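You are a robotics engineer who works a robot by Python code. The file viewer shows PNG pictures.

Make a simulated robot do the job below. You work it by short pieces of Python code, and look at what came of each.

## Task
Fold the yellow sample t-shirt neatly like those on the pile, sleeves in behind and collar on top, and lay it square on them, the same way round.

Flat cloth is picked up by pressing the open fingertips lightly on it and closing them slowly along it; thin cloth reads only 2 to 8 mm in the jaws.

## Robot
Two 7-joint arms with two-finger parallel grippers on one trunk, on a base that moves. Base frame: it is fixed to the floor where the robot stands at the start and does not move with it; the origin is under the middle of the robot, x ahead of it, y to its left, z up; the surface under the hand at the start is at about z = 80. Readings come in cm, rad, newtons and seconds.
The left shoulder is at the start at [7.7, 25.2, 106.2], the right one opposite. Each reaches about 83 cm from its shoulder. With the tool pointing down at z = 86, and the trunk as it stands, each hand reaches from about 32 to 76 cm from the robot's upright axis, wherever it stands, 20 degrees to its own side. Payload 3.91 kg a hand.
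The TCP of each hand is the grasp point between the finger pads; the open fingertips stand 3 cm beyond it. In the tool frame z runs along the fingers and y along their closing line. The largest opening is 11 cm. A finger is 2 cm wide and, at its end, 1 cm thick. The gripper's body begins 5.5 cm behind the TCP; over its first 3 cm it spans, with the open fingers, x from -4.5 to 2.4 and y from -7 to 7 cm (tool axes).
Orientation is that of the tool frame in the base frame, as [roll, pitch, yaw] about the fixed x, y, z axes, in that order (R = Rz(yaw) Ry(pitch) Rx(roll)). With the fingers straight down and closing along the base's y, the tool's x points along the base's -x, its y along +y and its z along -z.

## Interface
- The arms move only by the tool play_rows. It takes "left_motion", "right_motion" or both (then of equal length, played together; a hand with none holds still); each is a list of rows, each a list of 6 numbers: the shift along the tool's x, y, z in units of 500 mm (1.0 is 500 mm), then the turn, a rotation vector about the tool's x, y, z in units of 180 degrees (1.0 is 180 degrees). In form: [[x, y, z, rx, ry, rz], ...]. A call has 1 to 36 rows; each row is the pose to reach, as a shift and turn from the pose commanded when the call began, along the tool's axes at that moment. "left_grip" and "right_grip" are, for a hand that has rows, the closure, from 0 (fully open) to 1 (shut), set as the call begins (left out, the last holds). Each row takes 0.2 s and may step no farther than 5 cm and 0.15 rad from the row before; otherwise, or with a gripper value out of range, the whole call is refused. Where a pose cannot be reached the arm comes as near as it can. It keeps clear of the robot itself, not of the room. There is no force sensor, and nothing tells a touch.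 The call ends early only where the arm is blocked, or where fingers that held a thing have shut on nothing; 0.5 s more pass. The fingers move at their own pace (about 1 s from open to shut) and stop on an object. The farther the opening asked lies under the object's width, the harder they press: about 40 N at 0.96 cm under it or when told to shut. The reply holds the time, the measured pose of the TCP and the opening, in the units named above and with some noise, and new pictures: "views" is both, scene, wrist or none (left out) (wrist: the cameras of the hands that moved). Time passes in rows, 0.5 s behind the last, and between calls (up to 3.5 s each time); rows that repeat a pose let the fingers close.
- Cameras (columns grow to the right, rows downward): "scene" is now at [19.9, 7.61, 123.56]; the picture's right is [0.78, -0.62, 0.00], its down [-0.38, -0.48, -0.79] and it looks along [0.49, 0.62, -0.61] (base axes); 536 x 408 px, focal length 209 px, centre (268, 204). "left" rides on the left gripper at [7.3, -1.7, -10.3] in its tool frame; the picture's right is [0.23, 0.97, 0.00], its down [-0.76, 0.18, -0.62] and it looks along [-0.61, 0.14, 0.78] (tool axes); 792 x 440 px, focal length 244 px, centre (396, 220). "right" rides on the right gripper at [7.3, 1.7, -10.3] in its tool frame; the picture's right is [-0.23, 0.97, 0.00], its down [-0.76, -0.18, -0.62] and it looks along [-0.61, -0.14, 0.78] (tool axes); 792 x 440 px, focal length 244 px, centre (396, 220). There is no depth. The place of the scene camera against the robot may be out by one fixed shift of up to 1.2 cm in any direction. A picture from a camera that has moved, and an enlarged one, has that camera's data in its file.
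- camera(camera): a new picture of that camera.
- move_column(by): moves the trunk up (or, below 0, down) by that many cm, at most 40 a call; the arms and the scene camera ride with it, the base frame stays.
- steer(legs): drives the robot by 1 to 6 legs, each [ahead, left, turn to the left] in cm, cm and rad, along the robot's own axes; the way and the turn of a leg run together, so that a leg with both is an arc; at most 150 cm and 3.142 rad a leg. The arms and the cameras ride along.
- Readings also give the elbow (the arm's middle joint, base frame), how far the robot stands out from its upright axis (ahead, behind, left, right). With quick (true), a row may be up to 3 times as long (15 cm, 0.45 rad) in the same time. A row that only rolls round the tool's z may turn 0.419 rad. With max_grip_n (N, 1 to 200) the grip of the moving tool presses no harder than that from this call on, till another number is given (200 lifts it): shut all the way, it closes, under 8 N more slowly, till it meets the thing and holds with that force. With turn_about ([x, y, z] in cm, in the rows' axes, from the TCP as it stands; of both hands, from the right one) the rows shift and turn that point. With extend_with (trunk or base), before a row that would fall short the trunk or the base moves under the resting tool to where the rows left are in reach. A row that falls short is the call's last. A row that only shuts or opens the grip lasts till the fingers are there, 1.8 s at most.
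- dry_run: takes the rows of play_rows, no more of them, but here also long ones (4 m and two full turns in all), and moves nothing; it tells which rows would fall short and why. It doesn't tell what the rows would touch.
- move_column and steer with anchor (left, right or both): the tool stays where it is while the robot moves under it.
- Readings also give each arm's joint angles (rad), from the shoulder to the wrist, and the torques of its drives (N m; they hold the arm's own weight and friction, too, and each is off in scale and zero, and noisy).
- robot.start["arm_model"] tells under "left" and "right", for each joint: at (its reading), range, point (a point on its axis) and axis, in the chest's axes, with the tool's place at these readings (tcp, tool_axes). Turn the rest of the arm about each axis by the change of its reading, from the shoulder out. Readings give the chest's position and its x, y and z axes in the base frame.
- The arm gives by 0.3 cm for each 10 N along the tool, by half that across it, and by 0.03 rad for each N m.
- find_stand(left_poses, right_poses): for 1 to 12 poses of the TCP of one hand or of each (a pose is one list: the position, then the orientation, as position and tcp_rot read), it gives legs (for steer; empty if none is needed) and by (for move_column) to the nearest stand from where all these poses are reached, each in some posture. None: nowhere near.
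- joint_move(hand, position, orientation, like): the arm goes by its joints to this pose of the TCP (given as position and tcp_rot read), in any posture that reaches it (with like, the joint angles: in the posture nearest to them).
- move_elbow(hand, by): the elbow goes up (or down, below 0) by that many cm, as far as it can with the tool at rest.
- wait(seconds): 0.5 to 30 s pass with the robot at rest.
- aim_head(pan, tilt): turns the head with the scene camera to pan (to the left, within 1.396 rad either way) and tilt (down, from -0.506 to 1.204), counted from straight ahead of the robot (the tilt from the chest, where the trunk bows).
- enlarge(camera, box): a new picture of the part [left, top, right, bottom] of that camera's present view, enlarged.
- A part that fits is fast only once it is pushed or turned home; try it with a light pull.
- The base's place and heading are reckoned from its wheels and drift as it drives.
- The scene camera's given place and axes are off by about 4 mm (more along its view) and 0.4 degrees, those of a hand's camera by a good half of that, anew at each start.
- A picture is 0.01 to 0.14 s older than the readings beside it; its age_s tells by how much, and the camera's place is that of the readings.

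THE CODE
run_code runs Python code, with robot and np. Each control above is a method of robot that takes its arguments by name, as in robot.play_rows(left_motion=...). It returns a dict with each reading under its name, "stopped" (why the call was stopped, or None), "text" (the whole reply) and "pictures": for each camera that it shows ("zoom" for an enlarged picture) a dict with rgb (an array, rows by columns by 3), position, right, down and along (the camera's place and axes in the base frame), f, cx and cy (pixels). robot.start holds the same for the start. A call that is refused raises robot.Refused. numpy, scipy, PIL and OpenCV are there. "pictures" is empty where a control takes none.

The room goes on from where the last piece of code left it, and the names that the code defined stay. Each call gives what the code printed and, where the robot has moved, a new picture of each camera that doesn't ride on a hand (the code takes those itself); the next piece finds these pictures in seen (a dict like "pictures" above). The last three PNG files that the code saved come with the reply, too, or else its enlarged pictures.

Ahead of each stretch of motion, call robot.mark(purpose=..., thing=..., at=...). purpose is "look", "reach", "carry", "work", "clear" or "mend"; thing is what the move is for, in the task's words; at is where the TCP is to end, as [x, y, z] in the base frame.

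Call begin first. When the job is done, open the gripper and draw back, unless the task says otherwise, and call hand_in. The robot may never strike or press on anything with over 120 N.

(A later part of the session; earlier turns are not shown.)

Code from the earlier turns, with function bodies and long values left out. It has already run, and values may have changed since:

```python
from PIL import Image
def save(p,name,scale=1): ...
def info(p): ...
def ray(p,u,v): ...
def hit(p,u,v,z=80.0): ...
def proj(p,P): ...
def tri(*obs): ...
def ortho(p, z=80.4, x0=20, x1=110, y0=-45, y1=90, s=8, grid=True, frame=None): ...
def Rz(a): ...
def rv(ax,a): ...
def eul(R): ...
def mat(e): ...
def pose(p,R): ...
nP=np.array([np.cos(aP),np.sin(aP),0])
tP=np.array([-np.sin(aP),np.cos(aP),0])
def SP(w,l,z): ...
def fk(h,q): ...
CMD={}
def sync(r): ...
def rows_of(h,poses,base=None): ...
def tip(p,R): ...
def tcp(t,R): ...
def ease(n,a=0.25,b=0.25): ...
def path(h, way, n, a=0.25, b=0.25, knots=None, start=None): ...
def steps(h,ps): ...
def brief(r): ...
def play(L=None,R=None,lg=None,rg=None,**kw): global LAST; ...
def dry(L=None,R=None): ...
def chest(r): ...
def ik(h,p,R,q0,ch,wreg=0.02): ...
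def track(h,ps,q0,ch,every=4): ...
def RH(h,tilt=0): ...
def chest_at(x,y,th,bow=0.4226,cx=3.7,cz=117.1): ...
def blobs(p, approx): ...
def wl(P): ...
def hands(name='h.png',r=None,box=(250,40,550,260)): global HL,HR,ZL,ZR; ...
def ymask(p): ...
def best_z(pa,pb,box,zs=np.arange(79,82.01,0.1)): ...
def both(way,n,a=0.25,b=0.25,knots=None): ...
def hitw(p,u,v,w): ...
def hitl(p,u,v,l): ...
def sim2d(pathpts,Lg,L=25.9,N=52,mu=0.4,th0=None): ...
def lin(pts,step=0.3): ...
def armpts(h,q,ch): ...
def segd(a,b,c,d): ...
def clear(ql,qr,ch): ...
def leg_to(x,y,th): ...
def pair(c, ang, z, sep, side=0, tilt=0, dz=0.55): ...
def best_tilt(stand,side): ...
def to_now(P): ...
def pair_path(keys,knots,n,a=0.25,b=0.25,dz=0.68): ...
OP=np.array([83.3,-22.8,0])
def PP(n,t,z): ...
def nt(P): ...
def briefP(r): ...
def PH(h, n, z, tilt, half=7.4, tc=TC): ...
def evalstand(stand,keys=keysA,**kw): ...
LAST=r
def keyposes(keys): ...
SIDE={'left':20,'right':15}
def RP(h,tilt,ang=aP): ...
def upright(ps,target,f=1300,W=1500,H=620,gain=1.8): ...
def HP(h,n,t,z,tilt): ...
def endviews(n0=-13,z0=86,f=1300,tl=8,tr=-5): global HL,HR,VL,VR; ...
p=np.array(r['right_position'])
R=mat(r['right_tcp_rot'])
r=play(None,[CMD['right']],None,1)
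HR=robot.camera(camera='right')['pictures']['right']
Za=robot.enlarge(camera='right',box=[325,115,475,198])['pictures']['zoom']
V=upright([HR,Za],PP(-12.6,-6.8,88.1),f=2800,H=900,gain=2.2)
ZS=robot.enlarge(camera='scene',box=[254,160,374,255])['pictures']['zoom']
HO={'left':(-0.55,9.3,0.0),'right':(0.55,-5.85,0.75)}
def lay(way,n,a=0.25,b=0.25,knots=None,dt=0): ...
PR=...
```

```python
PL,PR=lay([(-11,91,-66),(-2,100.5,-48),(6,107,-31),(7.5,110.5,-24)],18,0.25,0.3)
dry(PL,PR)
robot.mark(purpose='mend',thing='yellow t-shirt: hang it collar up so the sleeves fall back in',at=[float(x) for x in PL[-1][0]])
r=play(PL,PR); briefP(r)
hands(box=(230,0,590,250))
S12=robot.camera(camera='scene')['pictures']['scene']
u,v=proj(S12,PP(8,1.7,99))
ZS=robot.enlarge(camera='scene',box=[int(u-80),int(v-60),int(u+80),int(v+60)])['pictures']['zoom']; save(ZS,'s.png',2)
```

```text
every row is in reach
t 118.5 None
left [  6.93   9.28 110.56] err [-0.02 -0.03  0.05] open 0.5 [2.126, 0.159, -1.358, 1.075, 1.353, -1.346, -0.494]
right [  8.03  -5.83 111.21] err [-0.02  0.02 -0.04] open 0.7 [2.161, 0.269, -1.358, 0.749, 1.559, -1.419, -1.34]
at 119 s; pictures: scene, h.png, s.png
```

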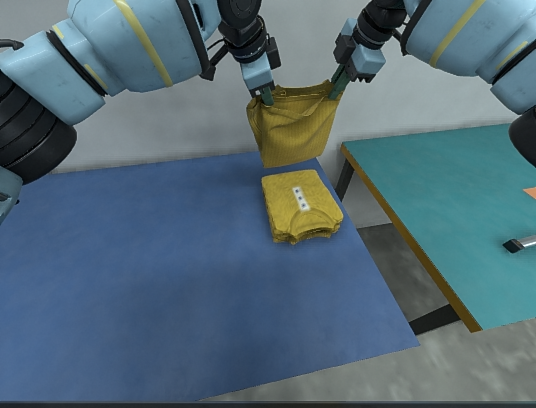

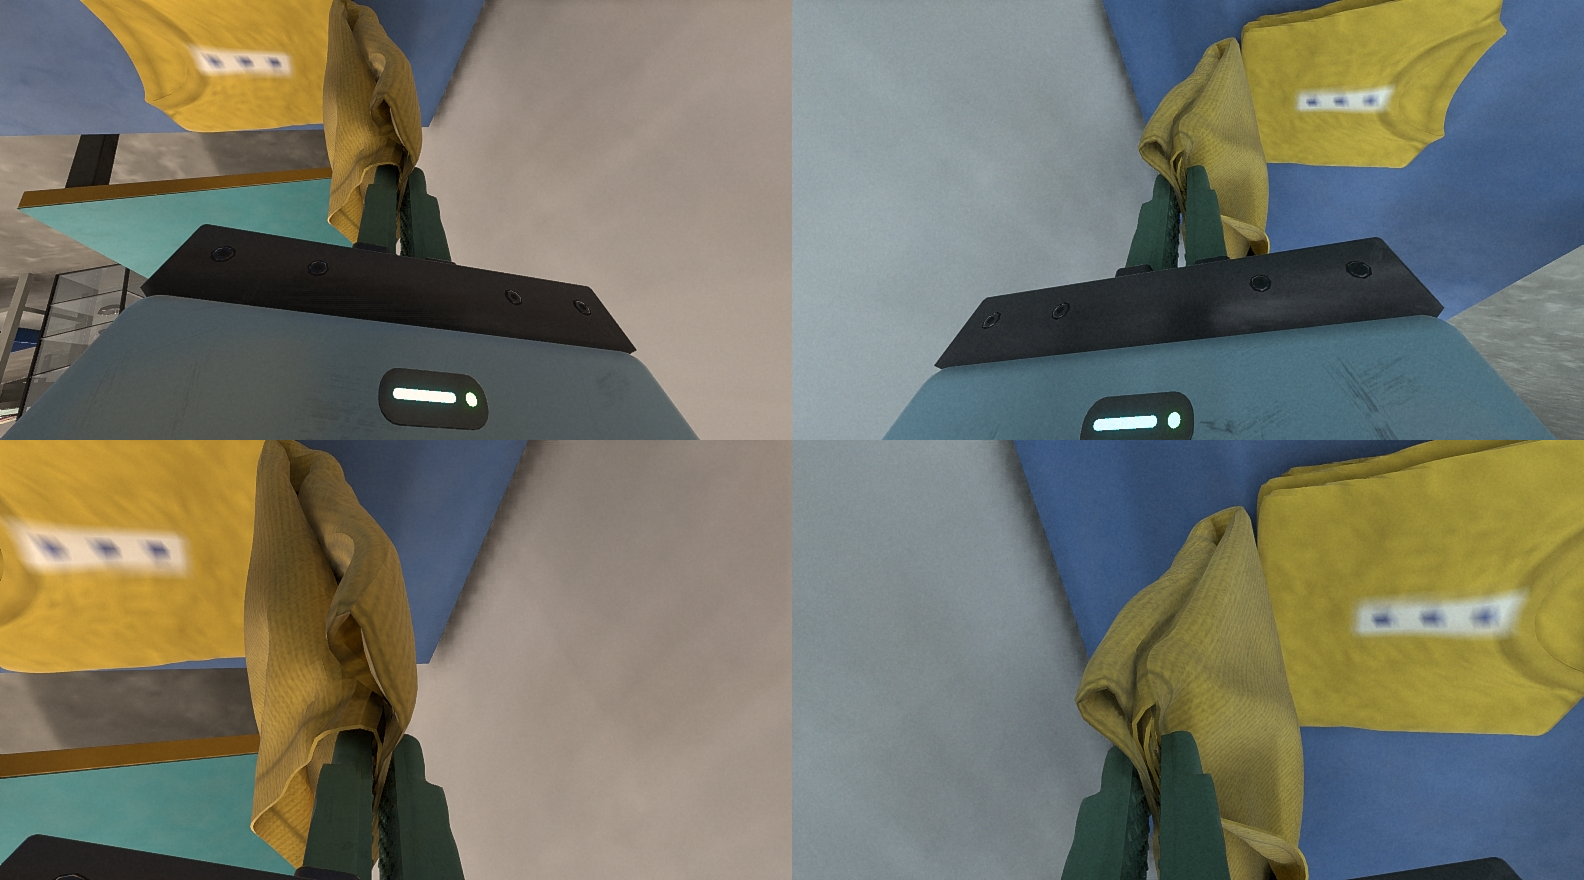

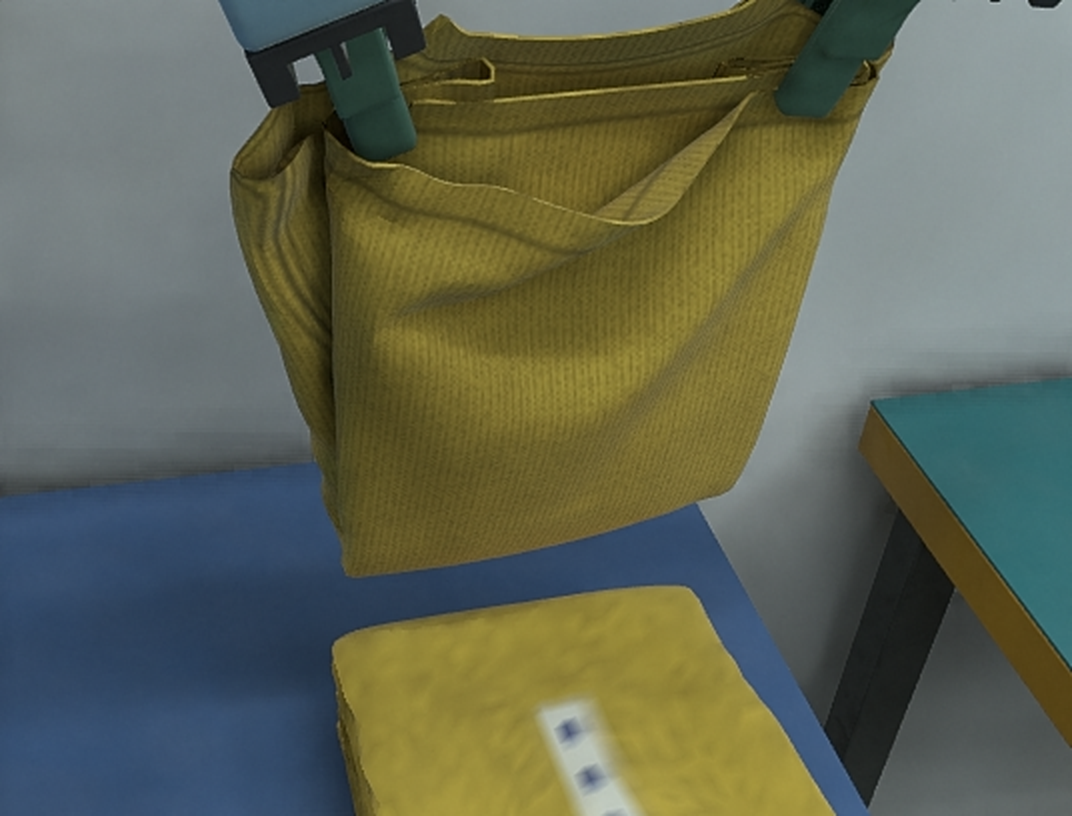

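```python
def hitn(p,u,v,n):
    o,d=ray(p,u,v); s=(n-(o-OP)@nP)/(d@nP); return nt(o+s*d)
for nm,a,b in [('shL',(ZS,233/2,172/2),(ZL,350,609-440)),('botL',(ZS,348/2,575/2),(HL,338,0)),('botR',(ZS,730/2,492/2),(ZR,1240-792,508-440)),('shR',(ZS,893/2,50/2),(ZR,1078-792,705-440))]:
    X,e=tri(a,b); print(nm,nt(X),e)
print([hitn(ZS,u/2,v/2,8) for u,v in [(233,172),(325,130),(348,575),(730,492),(878,75)]])
Za=robot.enlarge(camera='left',box=[290,0,470,200])['pictures']['zoom']; Zb=robot.enlarge(camera='right',box=[320,20,500,220])['pictures']['zoom']
Image.fromarray(np.hstack([Za['rgb'][:,170:620],Zb['rgb'][:,170:620]])).resize((1800,880),Image.LANCZOS).point(lambda x:int(255*(x/255)**0.6)).save('z.png')
```

```text
shL [  5.04  14.88 111.43] [array([-5.8,  6.4]), array([ 5.6, 28.1])]
botL [ 7.77 10.78 91.76] [array([-5.5,  2.9]), array([1. , 8.4])]
botR [ 9.51 -8.32 92.75] [array([-4.9, -3.6]), array([  7. , -10.6])]
shR [  7.88  -9.98 113.3 ] [array([ -4.1, -10.5]), array([ 20.4, -23.5])]
[array([  8.  ,  14.08, 110.49]), array([  8.  ,  10.74, 111.62]), array([ 8.  , 10.21, 91.81]), array([ 8.  , -8.07, 93.43]), array([  8.  , -10.25, 111.66])]
at 119 s; pictures: z.png
```

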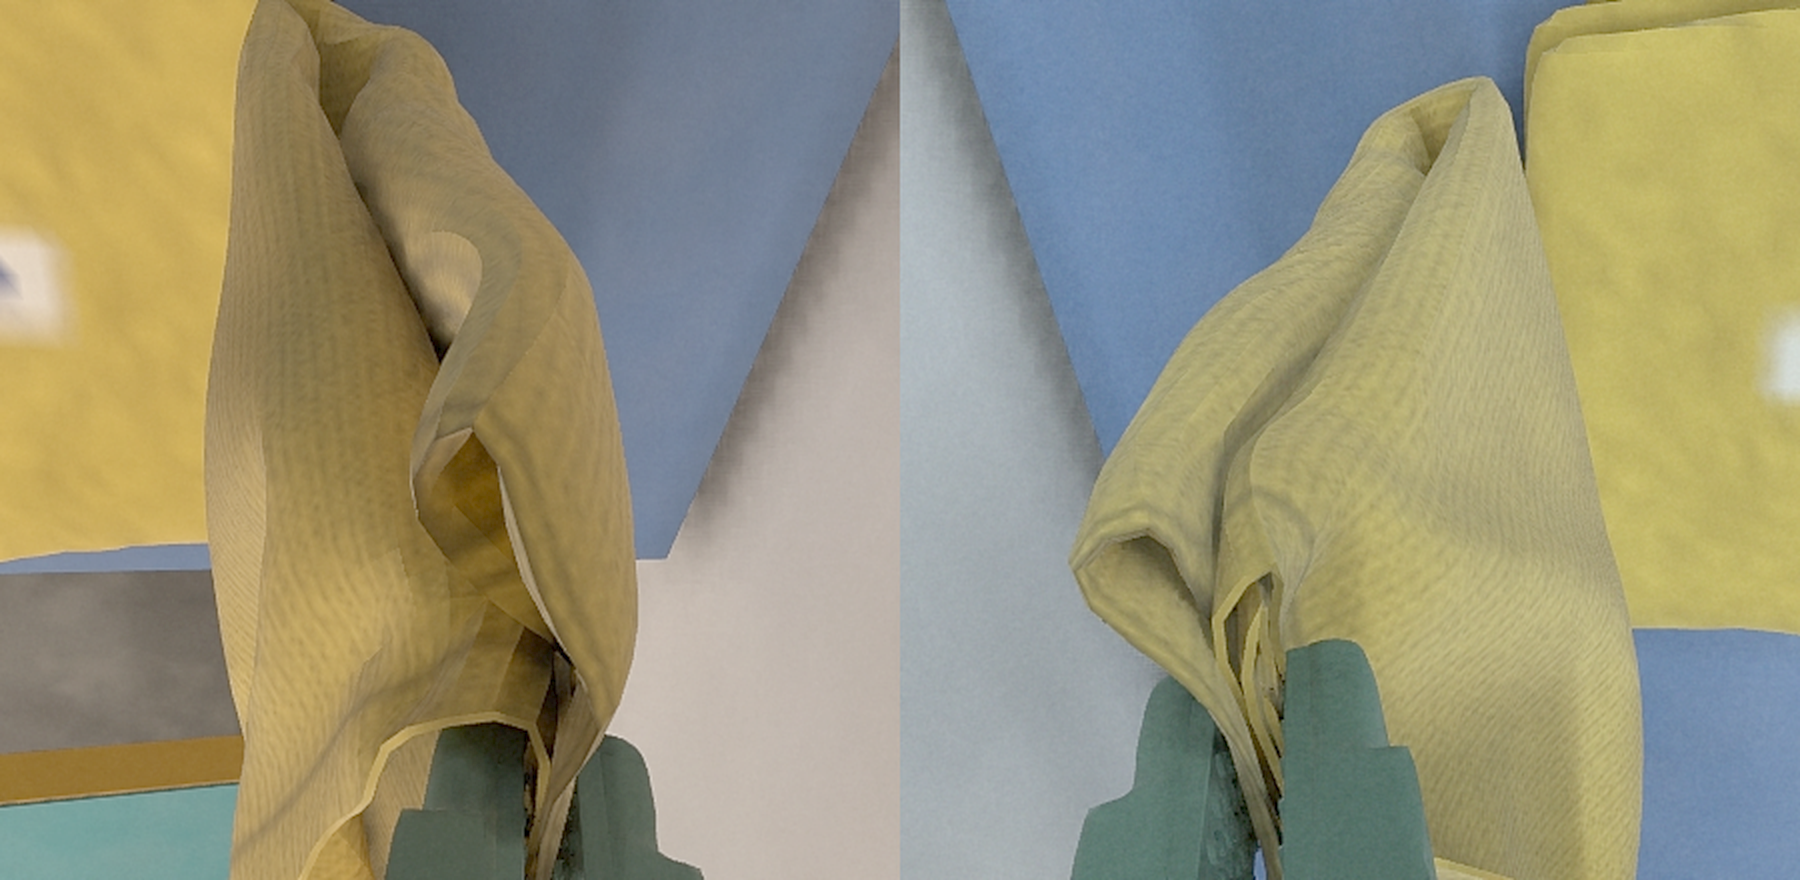

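```python
def shift(h,dn,dz,dt=0): p,R=CMD[h]; return (p+dn*nP+dt*tP+np.array([0,0,dz]),R)
seq=[(-4.5,6.5),(0,0)]*4+[(0,0)]
PL=[shift('left',*s) for s in seq]; PR=[shift('right',*s) for s in seq]
dry(PL[:2],PR[:2])
robot.mark(purpose='mend',thing='yellow t-shirt: shake the sleeves down into the fold',at=[float(x) for x in PL[-1][0]])
r=play(PL,PR,quick=True); briefP(r)
def hangviews():
    global ZS,ZL,ZR
    hands(box=(270,0,530,220))
    ZS=robot.enlarge(camera='scene',box=[216,65,376,185])['pictures']['zoom']; save(ZS,'s.png',2)
hangviews()
```

```text
every row is in reach
t 121.2 None
left [  6.94   9.24 110.47] err [ 0.01 -0.07 -0.03] open 0.5 [2.138, 0.157, -1.377, 1.07, 1.374, -1.337, -0.492]
right [  8.02  -5.82 111.16] err [-0.03  0.02 -0.09] open 0.7 [2.162, 0.272, -1.358, 0.757, 1.56, -1.419, -1.337]
at 122 s; pictures: scene, h.png, s.png
```

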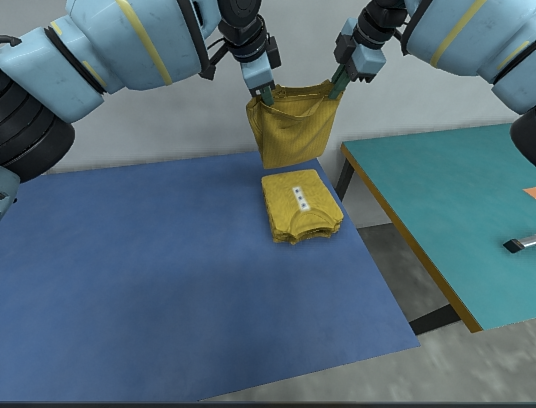

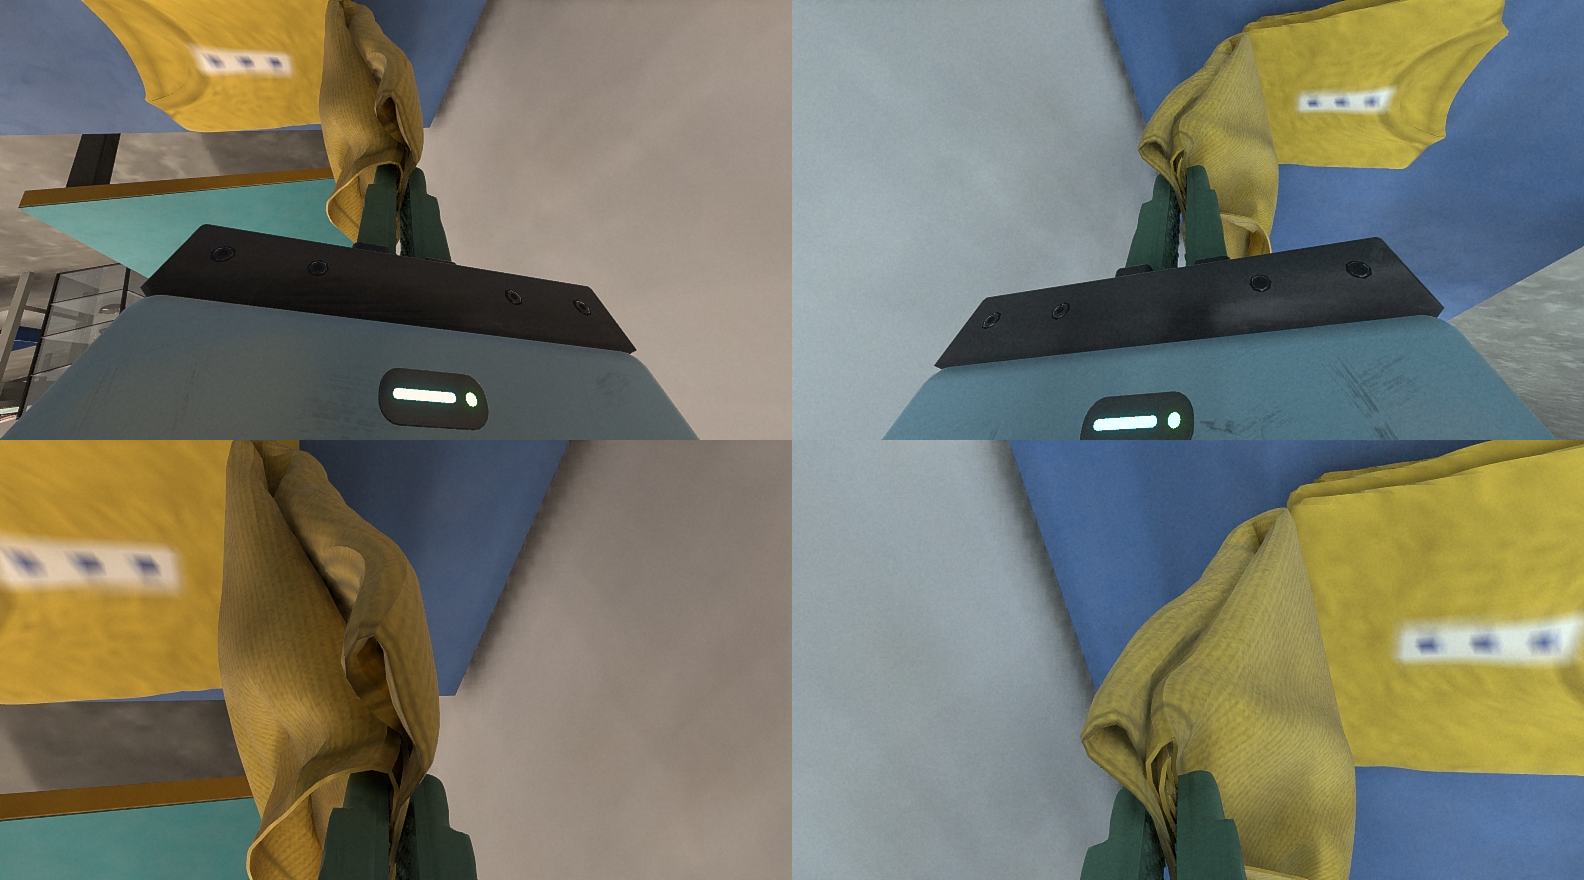

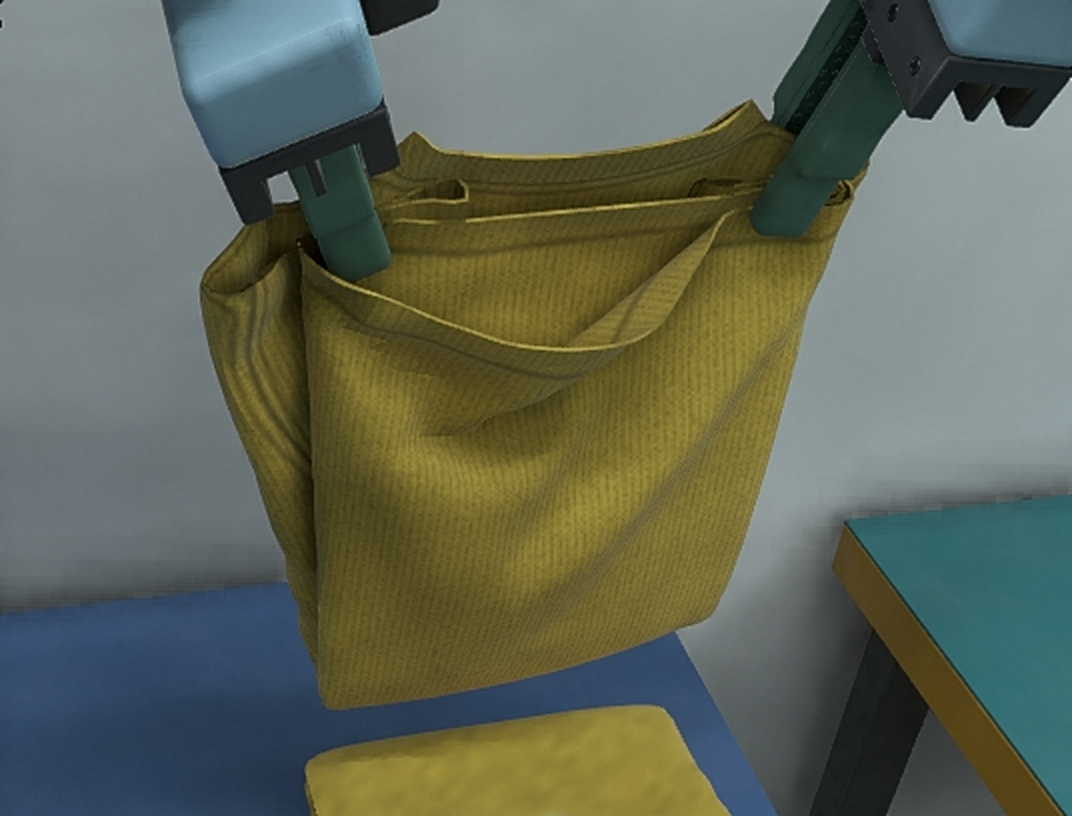

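```python
PL,PR=lay([(5.8,106.3,-30),(-3,97.3,-50),(-11,90,-66),(-14.6,87.6,-70)],18,0.25,0.35)
print(steps('left',PL),steps('right',PR)); dry(PL,PR)
robot.mark(purpose='mend',thing='yellow t-shirt: lay it back on the pile to take it by one side',at=[float(x) for x in PL[-1][0]])
r=play(PL,PR); briefP(r)
endviews(n0=-15,z0=86.8,tl=9,tr=-5)
ZS=robot.enlarge(camera='scene',box=[234,160,384,275])['pictures']['zoom']; save(ZS,'s.png',2)
```

```text
(np.float64(2.55), 0.066) (np.float64(2.56), 0.066)
every row is in reach
t 126.9 None
left [-15.24   9.3   87.67] err [-0.08 -0.01  0.07] open 0.5 [1.693, 0.08, -2.035, 1.976, -0.073, -1.765, 0.52]
right [-14.16  -5.88  88.33] err [-0.1  -0.05 -0.01] open 0.7 [1.15, 1.103, -1.351, 2.22, -0.326, -0.717, -0.03]
at 127 s; pictures: scene, vl.png, vr.png, s.png
```

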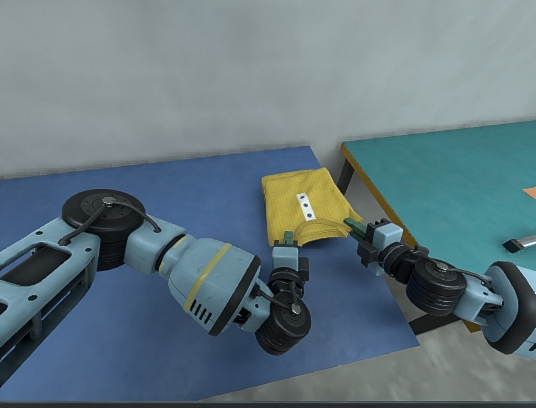

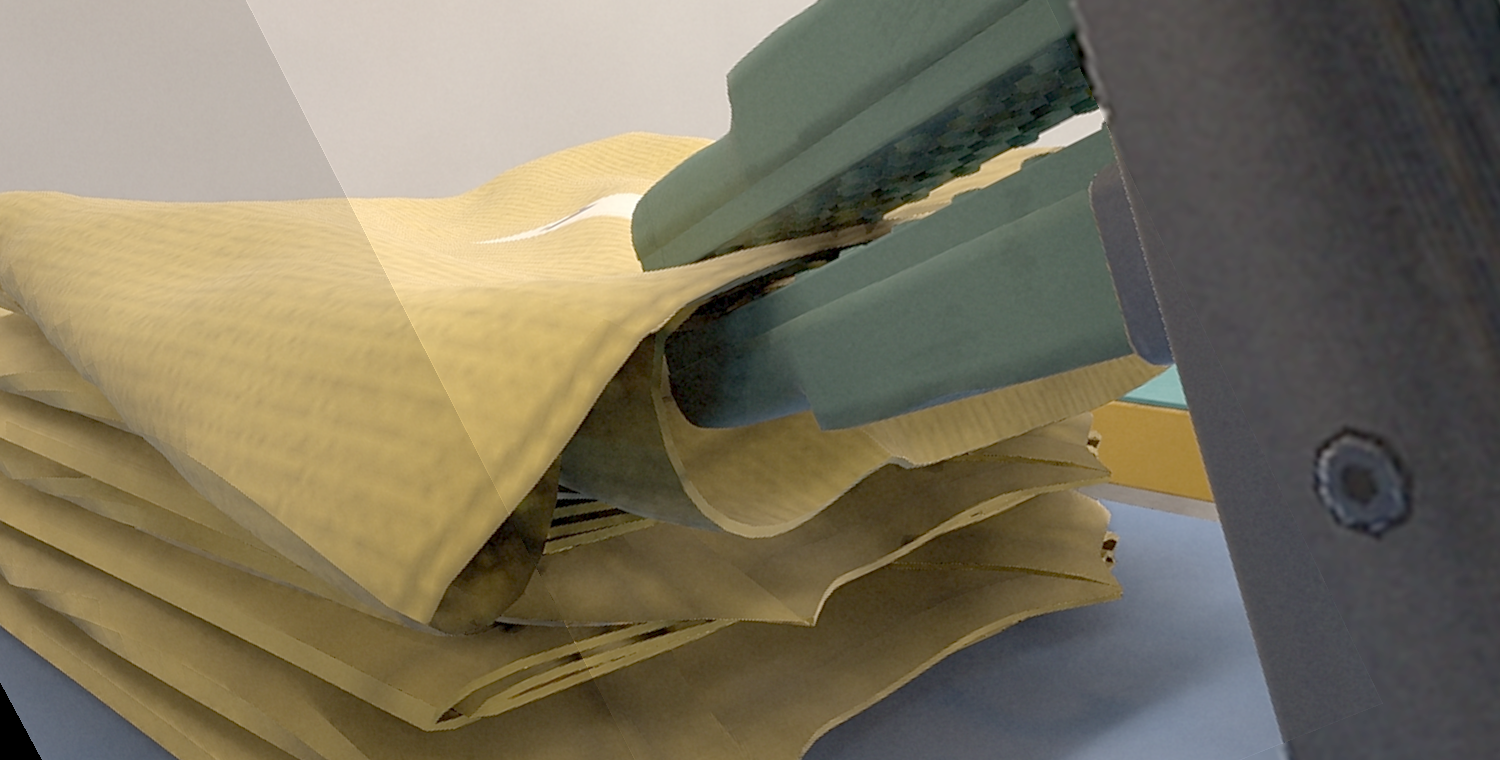

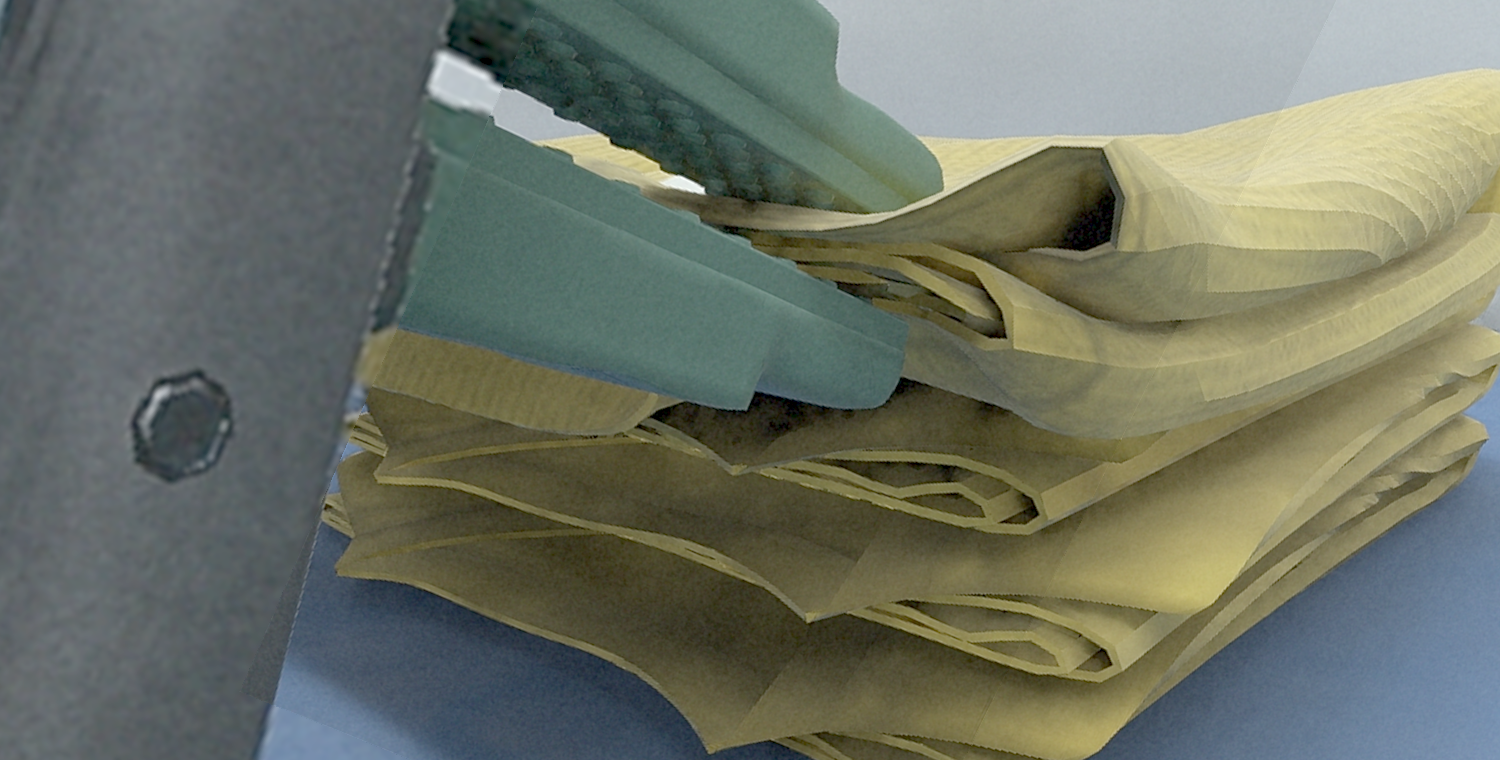

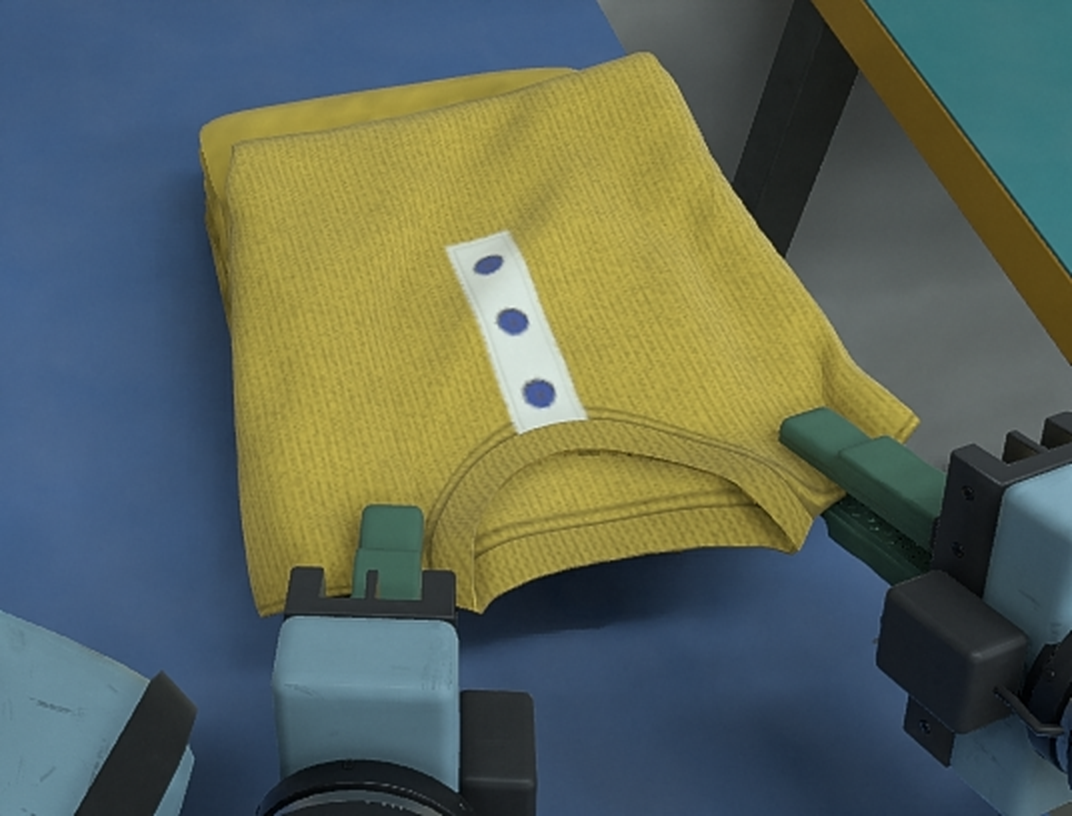

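```python
p=robot.camera(camera='scene')
print(p['text'])
```

```text
taken
at 127 s; pictures: none, as the robot has not moved
```

```python
print(p.keys(), p['pictures'].keys())
S0=p['pictures']['scene']; save(S0,'s0.png',2)
endviews()
briefP(LAST)
```

```text
dict_keys(['stopped', 'text', 'taken', 'pictures']) dict_keys(['scene'])
t 126.9 None
left [-15.24   9.3   87.67] err [-0.08 -0.01  0.07] open 0.5 [1.693, 0.08, -2.035, 1.976, -0.073, -1.765, 0.52]
right [-14.16  -5.88  88.33] err [-0.1  -0.05 -0.01] open 0.7 [1.15, 1.103, -1.351, 2.22, -0.326, -0.717, -0.03]
at 127 s; pictures: s0.png, vl.png, vr.png
```

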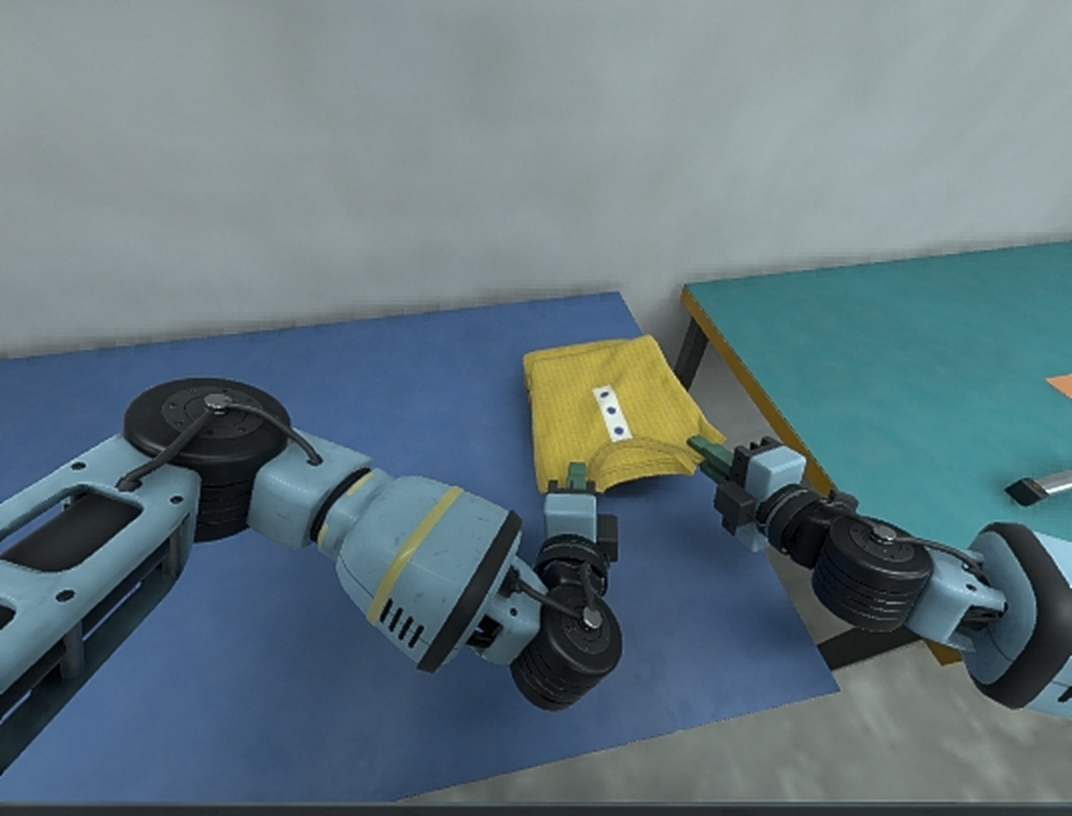

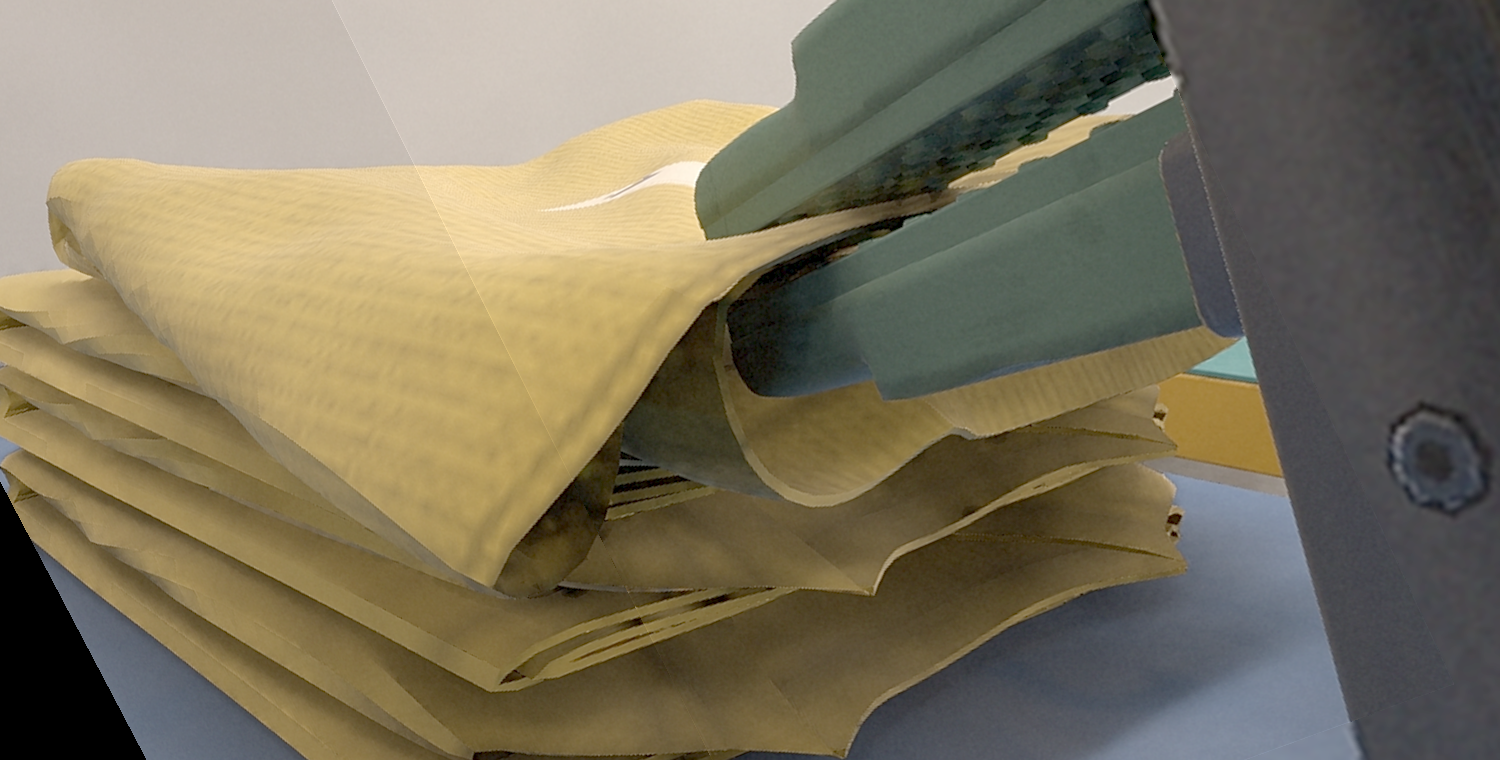

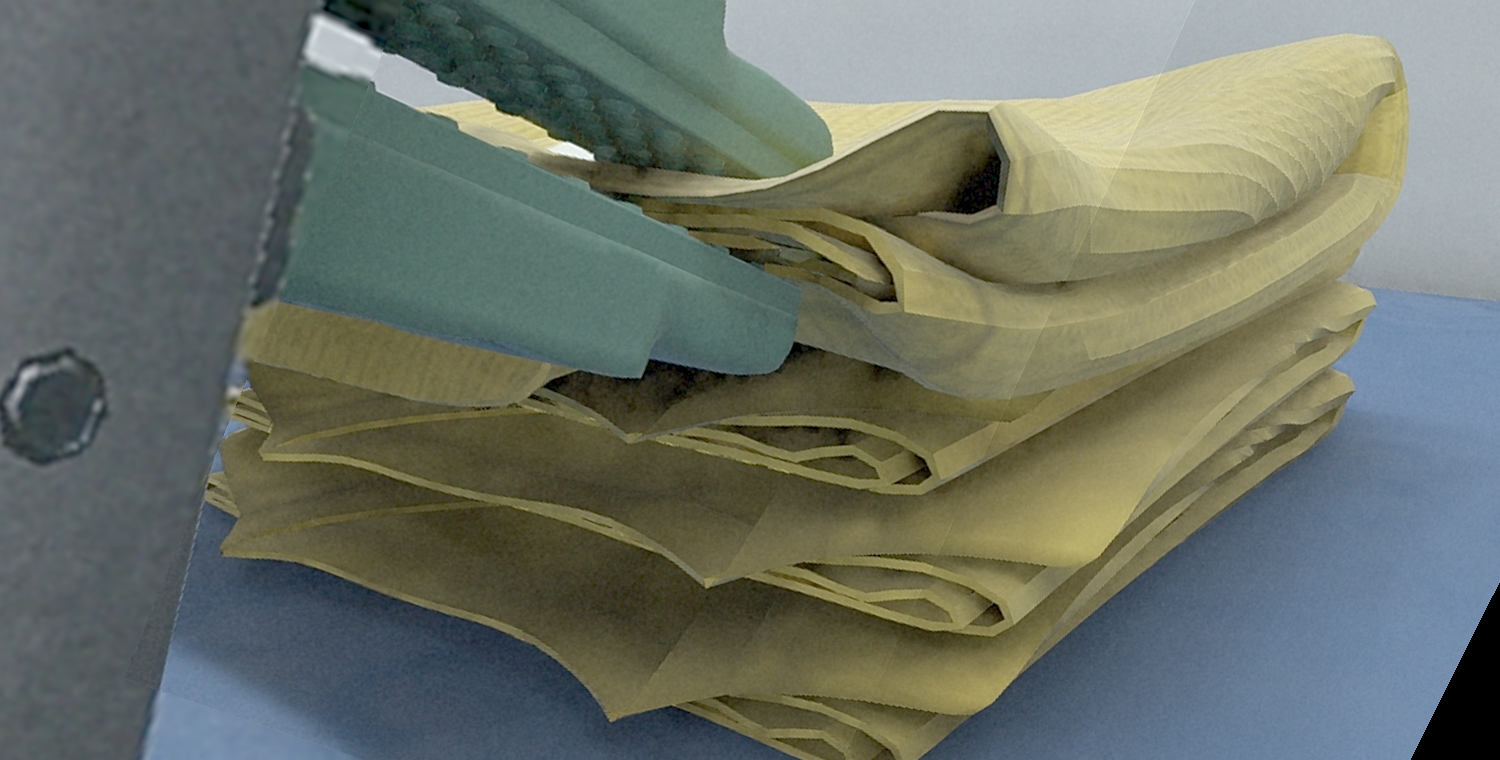

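```python
ZS=robot.enlarge(camera='scene',box=[250,160,380,260])['pictures']['zoom']; save(ZS,'s.png',2)
print(ZS['rgb'].shape, ZS['f'], ZS['position'])
hands(box=(290,40,530,220))
print(nt(HL['position']),nt(HR['position']),nt(ZS['position']))
print(SIDE)
for h in ('left','right'):
    R=CMD[h][1]; print(h,[np.round([R[:,i]@nP,R[:,i]@tP,R[2,i]],2) for i in range(3)])
```

```text
(408, 536, 3) 854.4 [ 37.67 -14.76 132.64]
[-25.1   20.78  89.52] [-25.84 -15.17  90.78] [-41.65  20.31 132.64]
{'left': 20, 'right': 10}
left [array([ 0.32,  0.94, -0.12]), array([0.34, 0.  , 0.94]), array([ 0.88, -0.34, -0.32])]
right [array([ 0.16, -0.98, -0.06]), array([-0.34,  0.  , -0.94]), array([ 0.93,  0.17, -0.34])]
at 127 s; pictures: s.png, h.png
```

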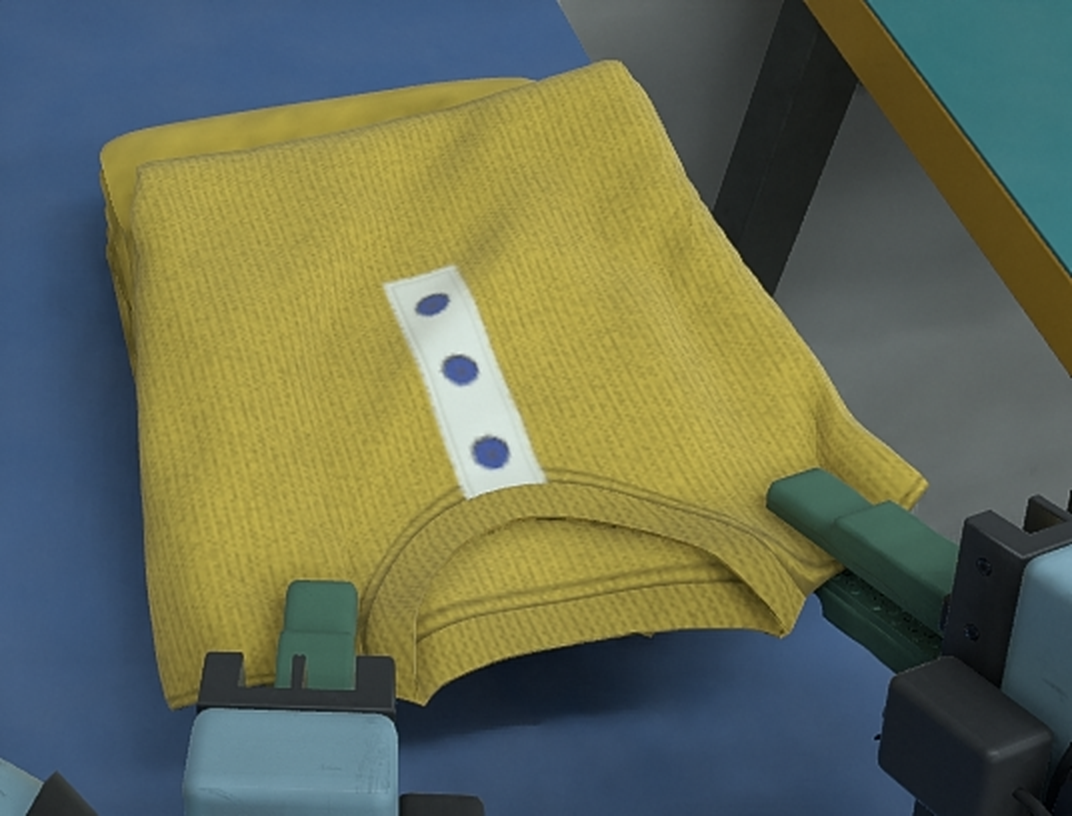

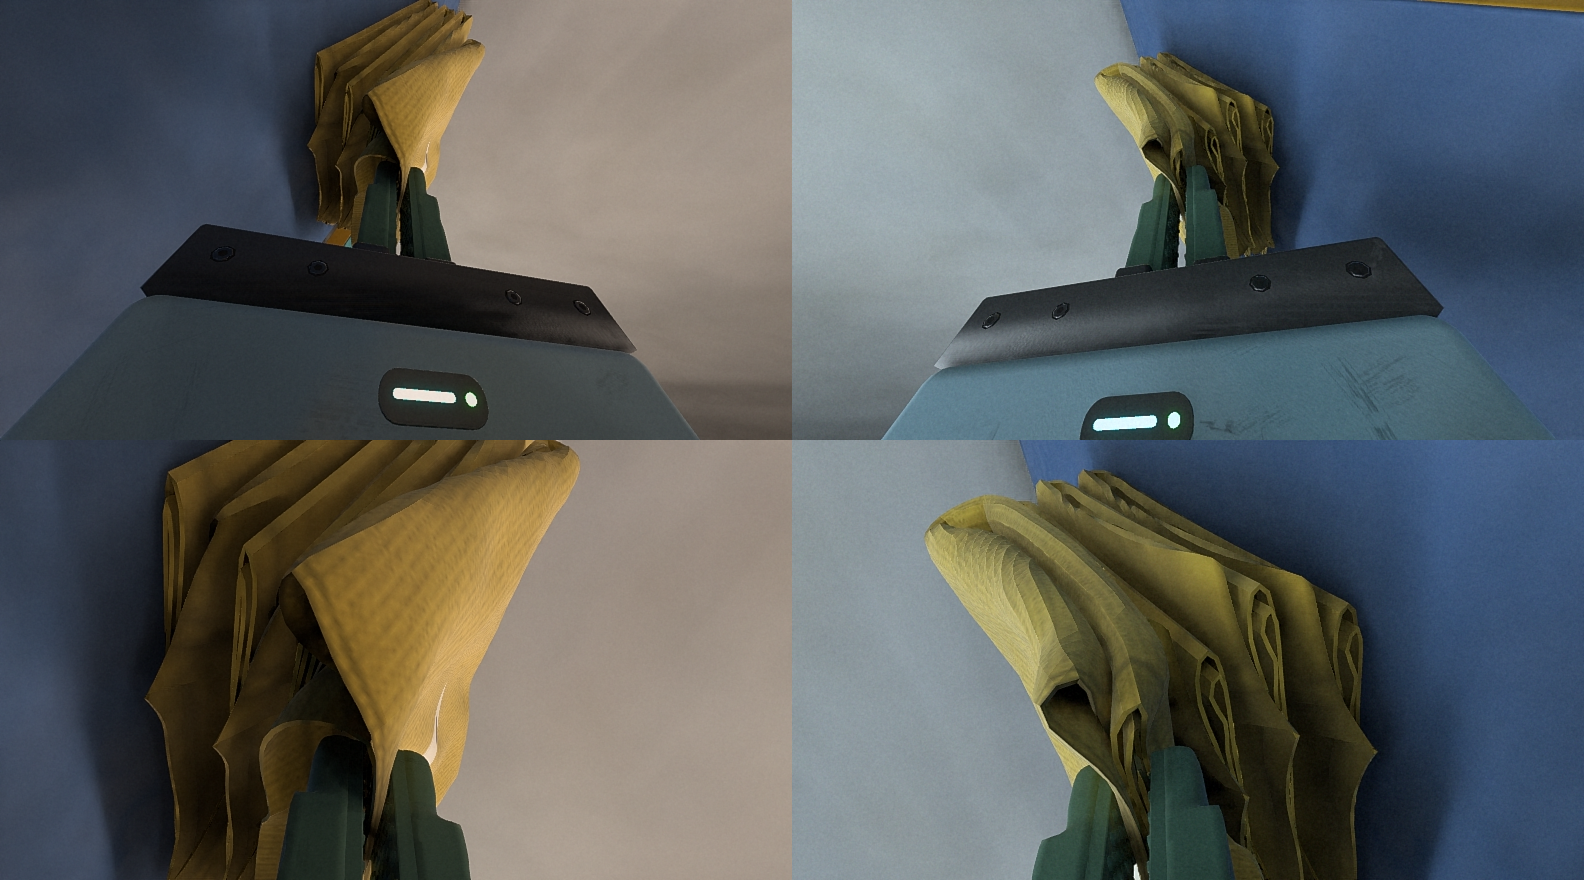

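```python
def q(u,v,z,p=None,s=2):
    return nt(hit(p or ZS,u/s,v/s,z))
for z in (89.5,90.5):
    print(z,'ctipL',q(424,705,z),'ctipR',q(784,636,z),'fingerL tip',q(322,582,z+0.7),'edge at finger',q(270,686,z),'cornerL',q(170,708,z-2),'cornerR',q(928,487,z),'placket',q(505,490,z-1),q(421,275,z-1),'fR',q(793,478,z+0.7))
print(proj(ZS,tip(*CMD['left']))*2 if isinstance(proj(ZS,tip(*CMD['left'])),np.ndarray) else proj(ZS,tip(*CMD['left'])), proj(ZS,tip(*CMD['right'])))
```

```text
89.5 ctipL [-19.18   7.21  89.5 ] ctipR [-19.36  -3.87  89.5 ] fingerL tip [-14.94   9.03  90.2 ] edge at finger [-17.6   11.33  89.5 ] cornerL [-16.54  14.02  87.5 ] cornerR [-15.32 -10.83  89.5 ] placket [-11.78   1.81  88.5 ] [-1.99  1.31 88.5 ] fR [-14.49  -6.4   90.2 ]
90.5 ctipL [-19.7    7.51  90.5 ] ctipR [-19.87  -3.31  90.5 ] fingerL tip [-15.57   9.29  91.2 ] edge at finger [-18.16  11.54  90.5 ] cornerL [-17.1   14.16  88.5 ] cornerR [-15.93 -10.11  90.5 ] placket [-12.46   2.23  89.5 ] [-2.89  1.74 89.5 ] fR [-15.13  -5.77  91.2 ]
[309.1745818  636.83943299] [377.29767185 252.6514564 ]
at 127 s; pictures: none, as the robot has not moved
```

```python
p0,R0=CMD['left']; t0=tip(p0,R0)
tgt=t0-1.8*R0[:,2]+np.array([0,0,0.2])
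robot.mark(purpose='mend',thing='yellow t-shirt: take the left shoulder alone, to refold it',at=[float(x) for x in tcp(tgt,R0)[0]])
L=[CMD['left']]*2+path('left',[(tgt,R0)],4)
r=play(L=L,lg=0.85); briefP(r)
endviews()
ZS=robot.enlarge(camera='scene',box=[250,160,380,260])['pictures']['zoom']; save(ZS,'s.png',2)
```

```text
t 129.3 None
left [-16.8    9.95  88.49] err [-0.07  0.03  0.11] open 1.68 [1.688, 0.08, -2.03, 2.033, -0.075, -1.826, 0.51]
right [-14.12  -5.88  88.35] err [-0.06 -0.04  0.01] open 0.7 [1.152, 1.103, -1.353, 2.22, -0.323, -0.717, -0.031]
at 129 s; pictures: scene, vl.png, vr.png, s.png
```

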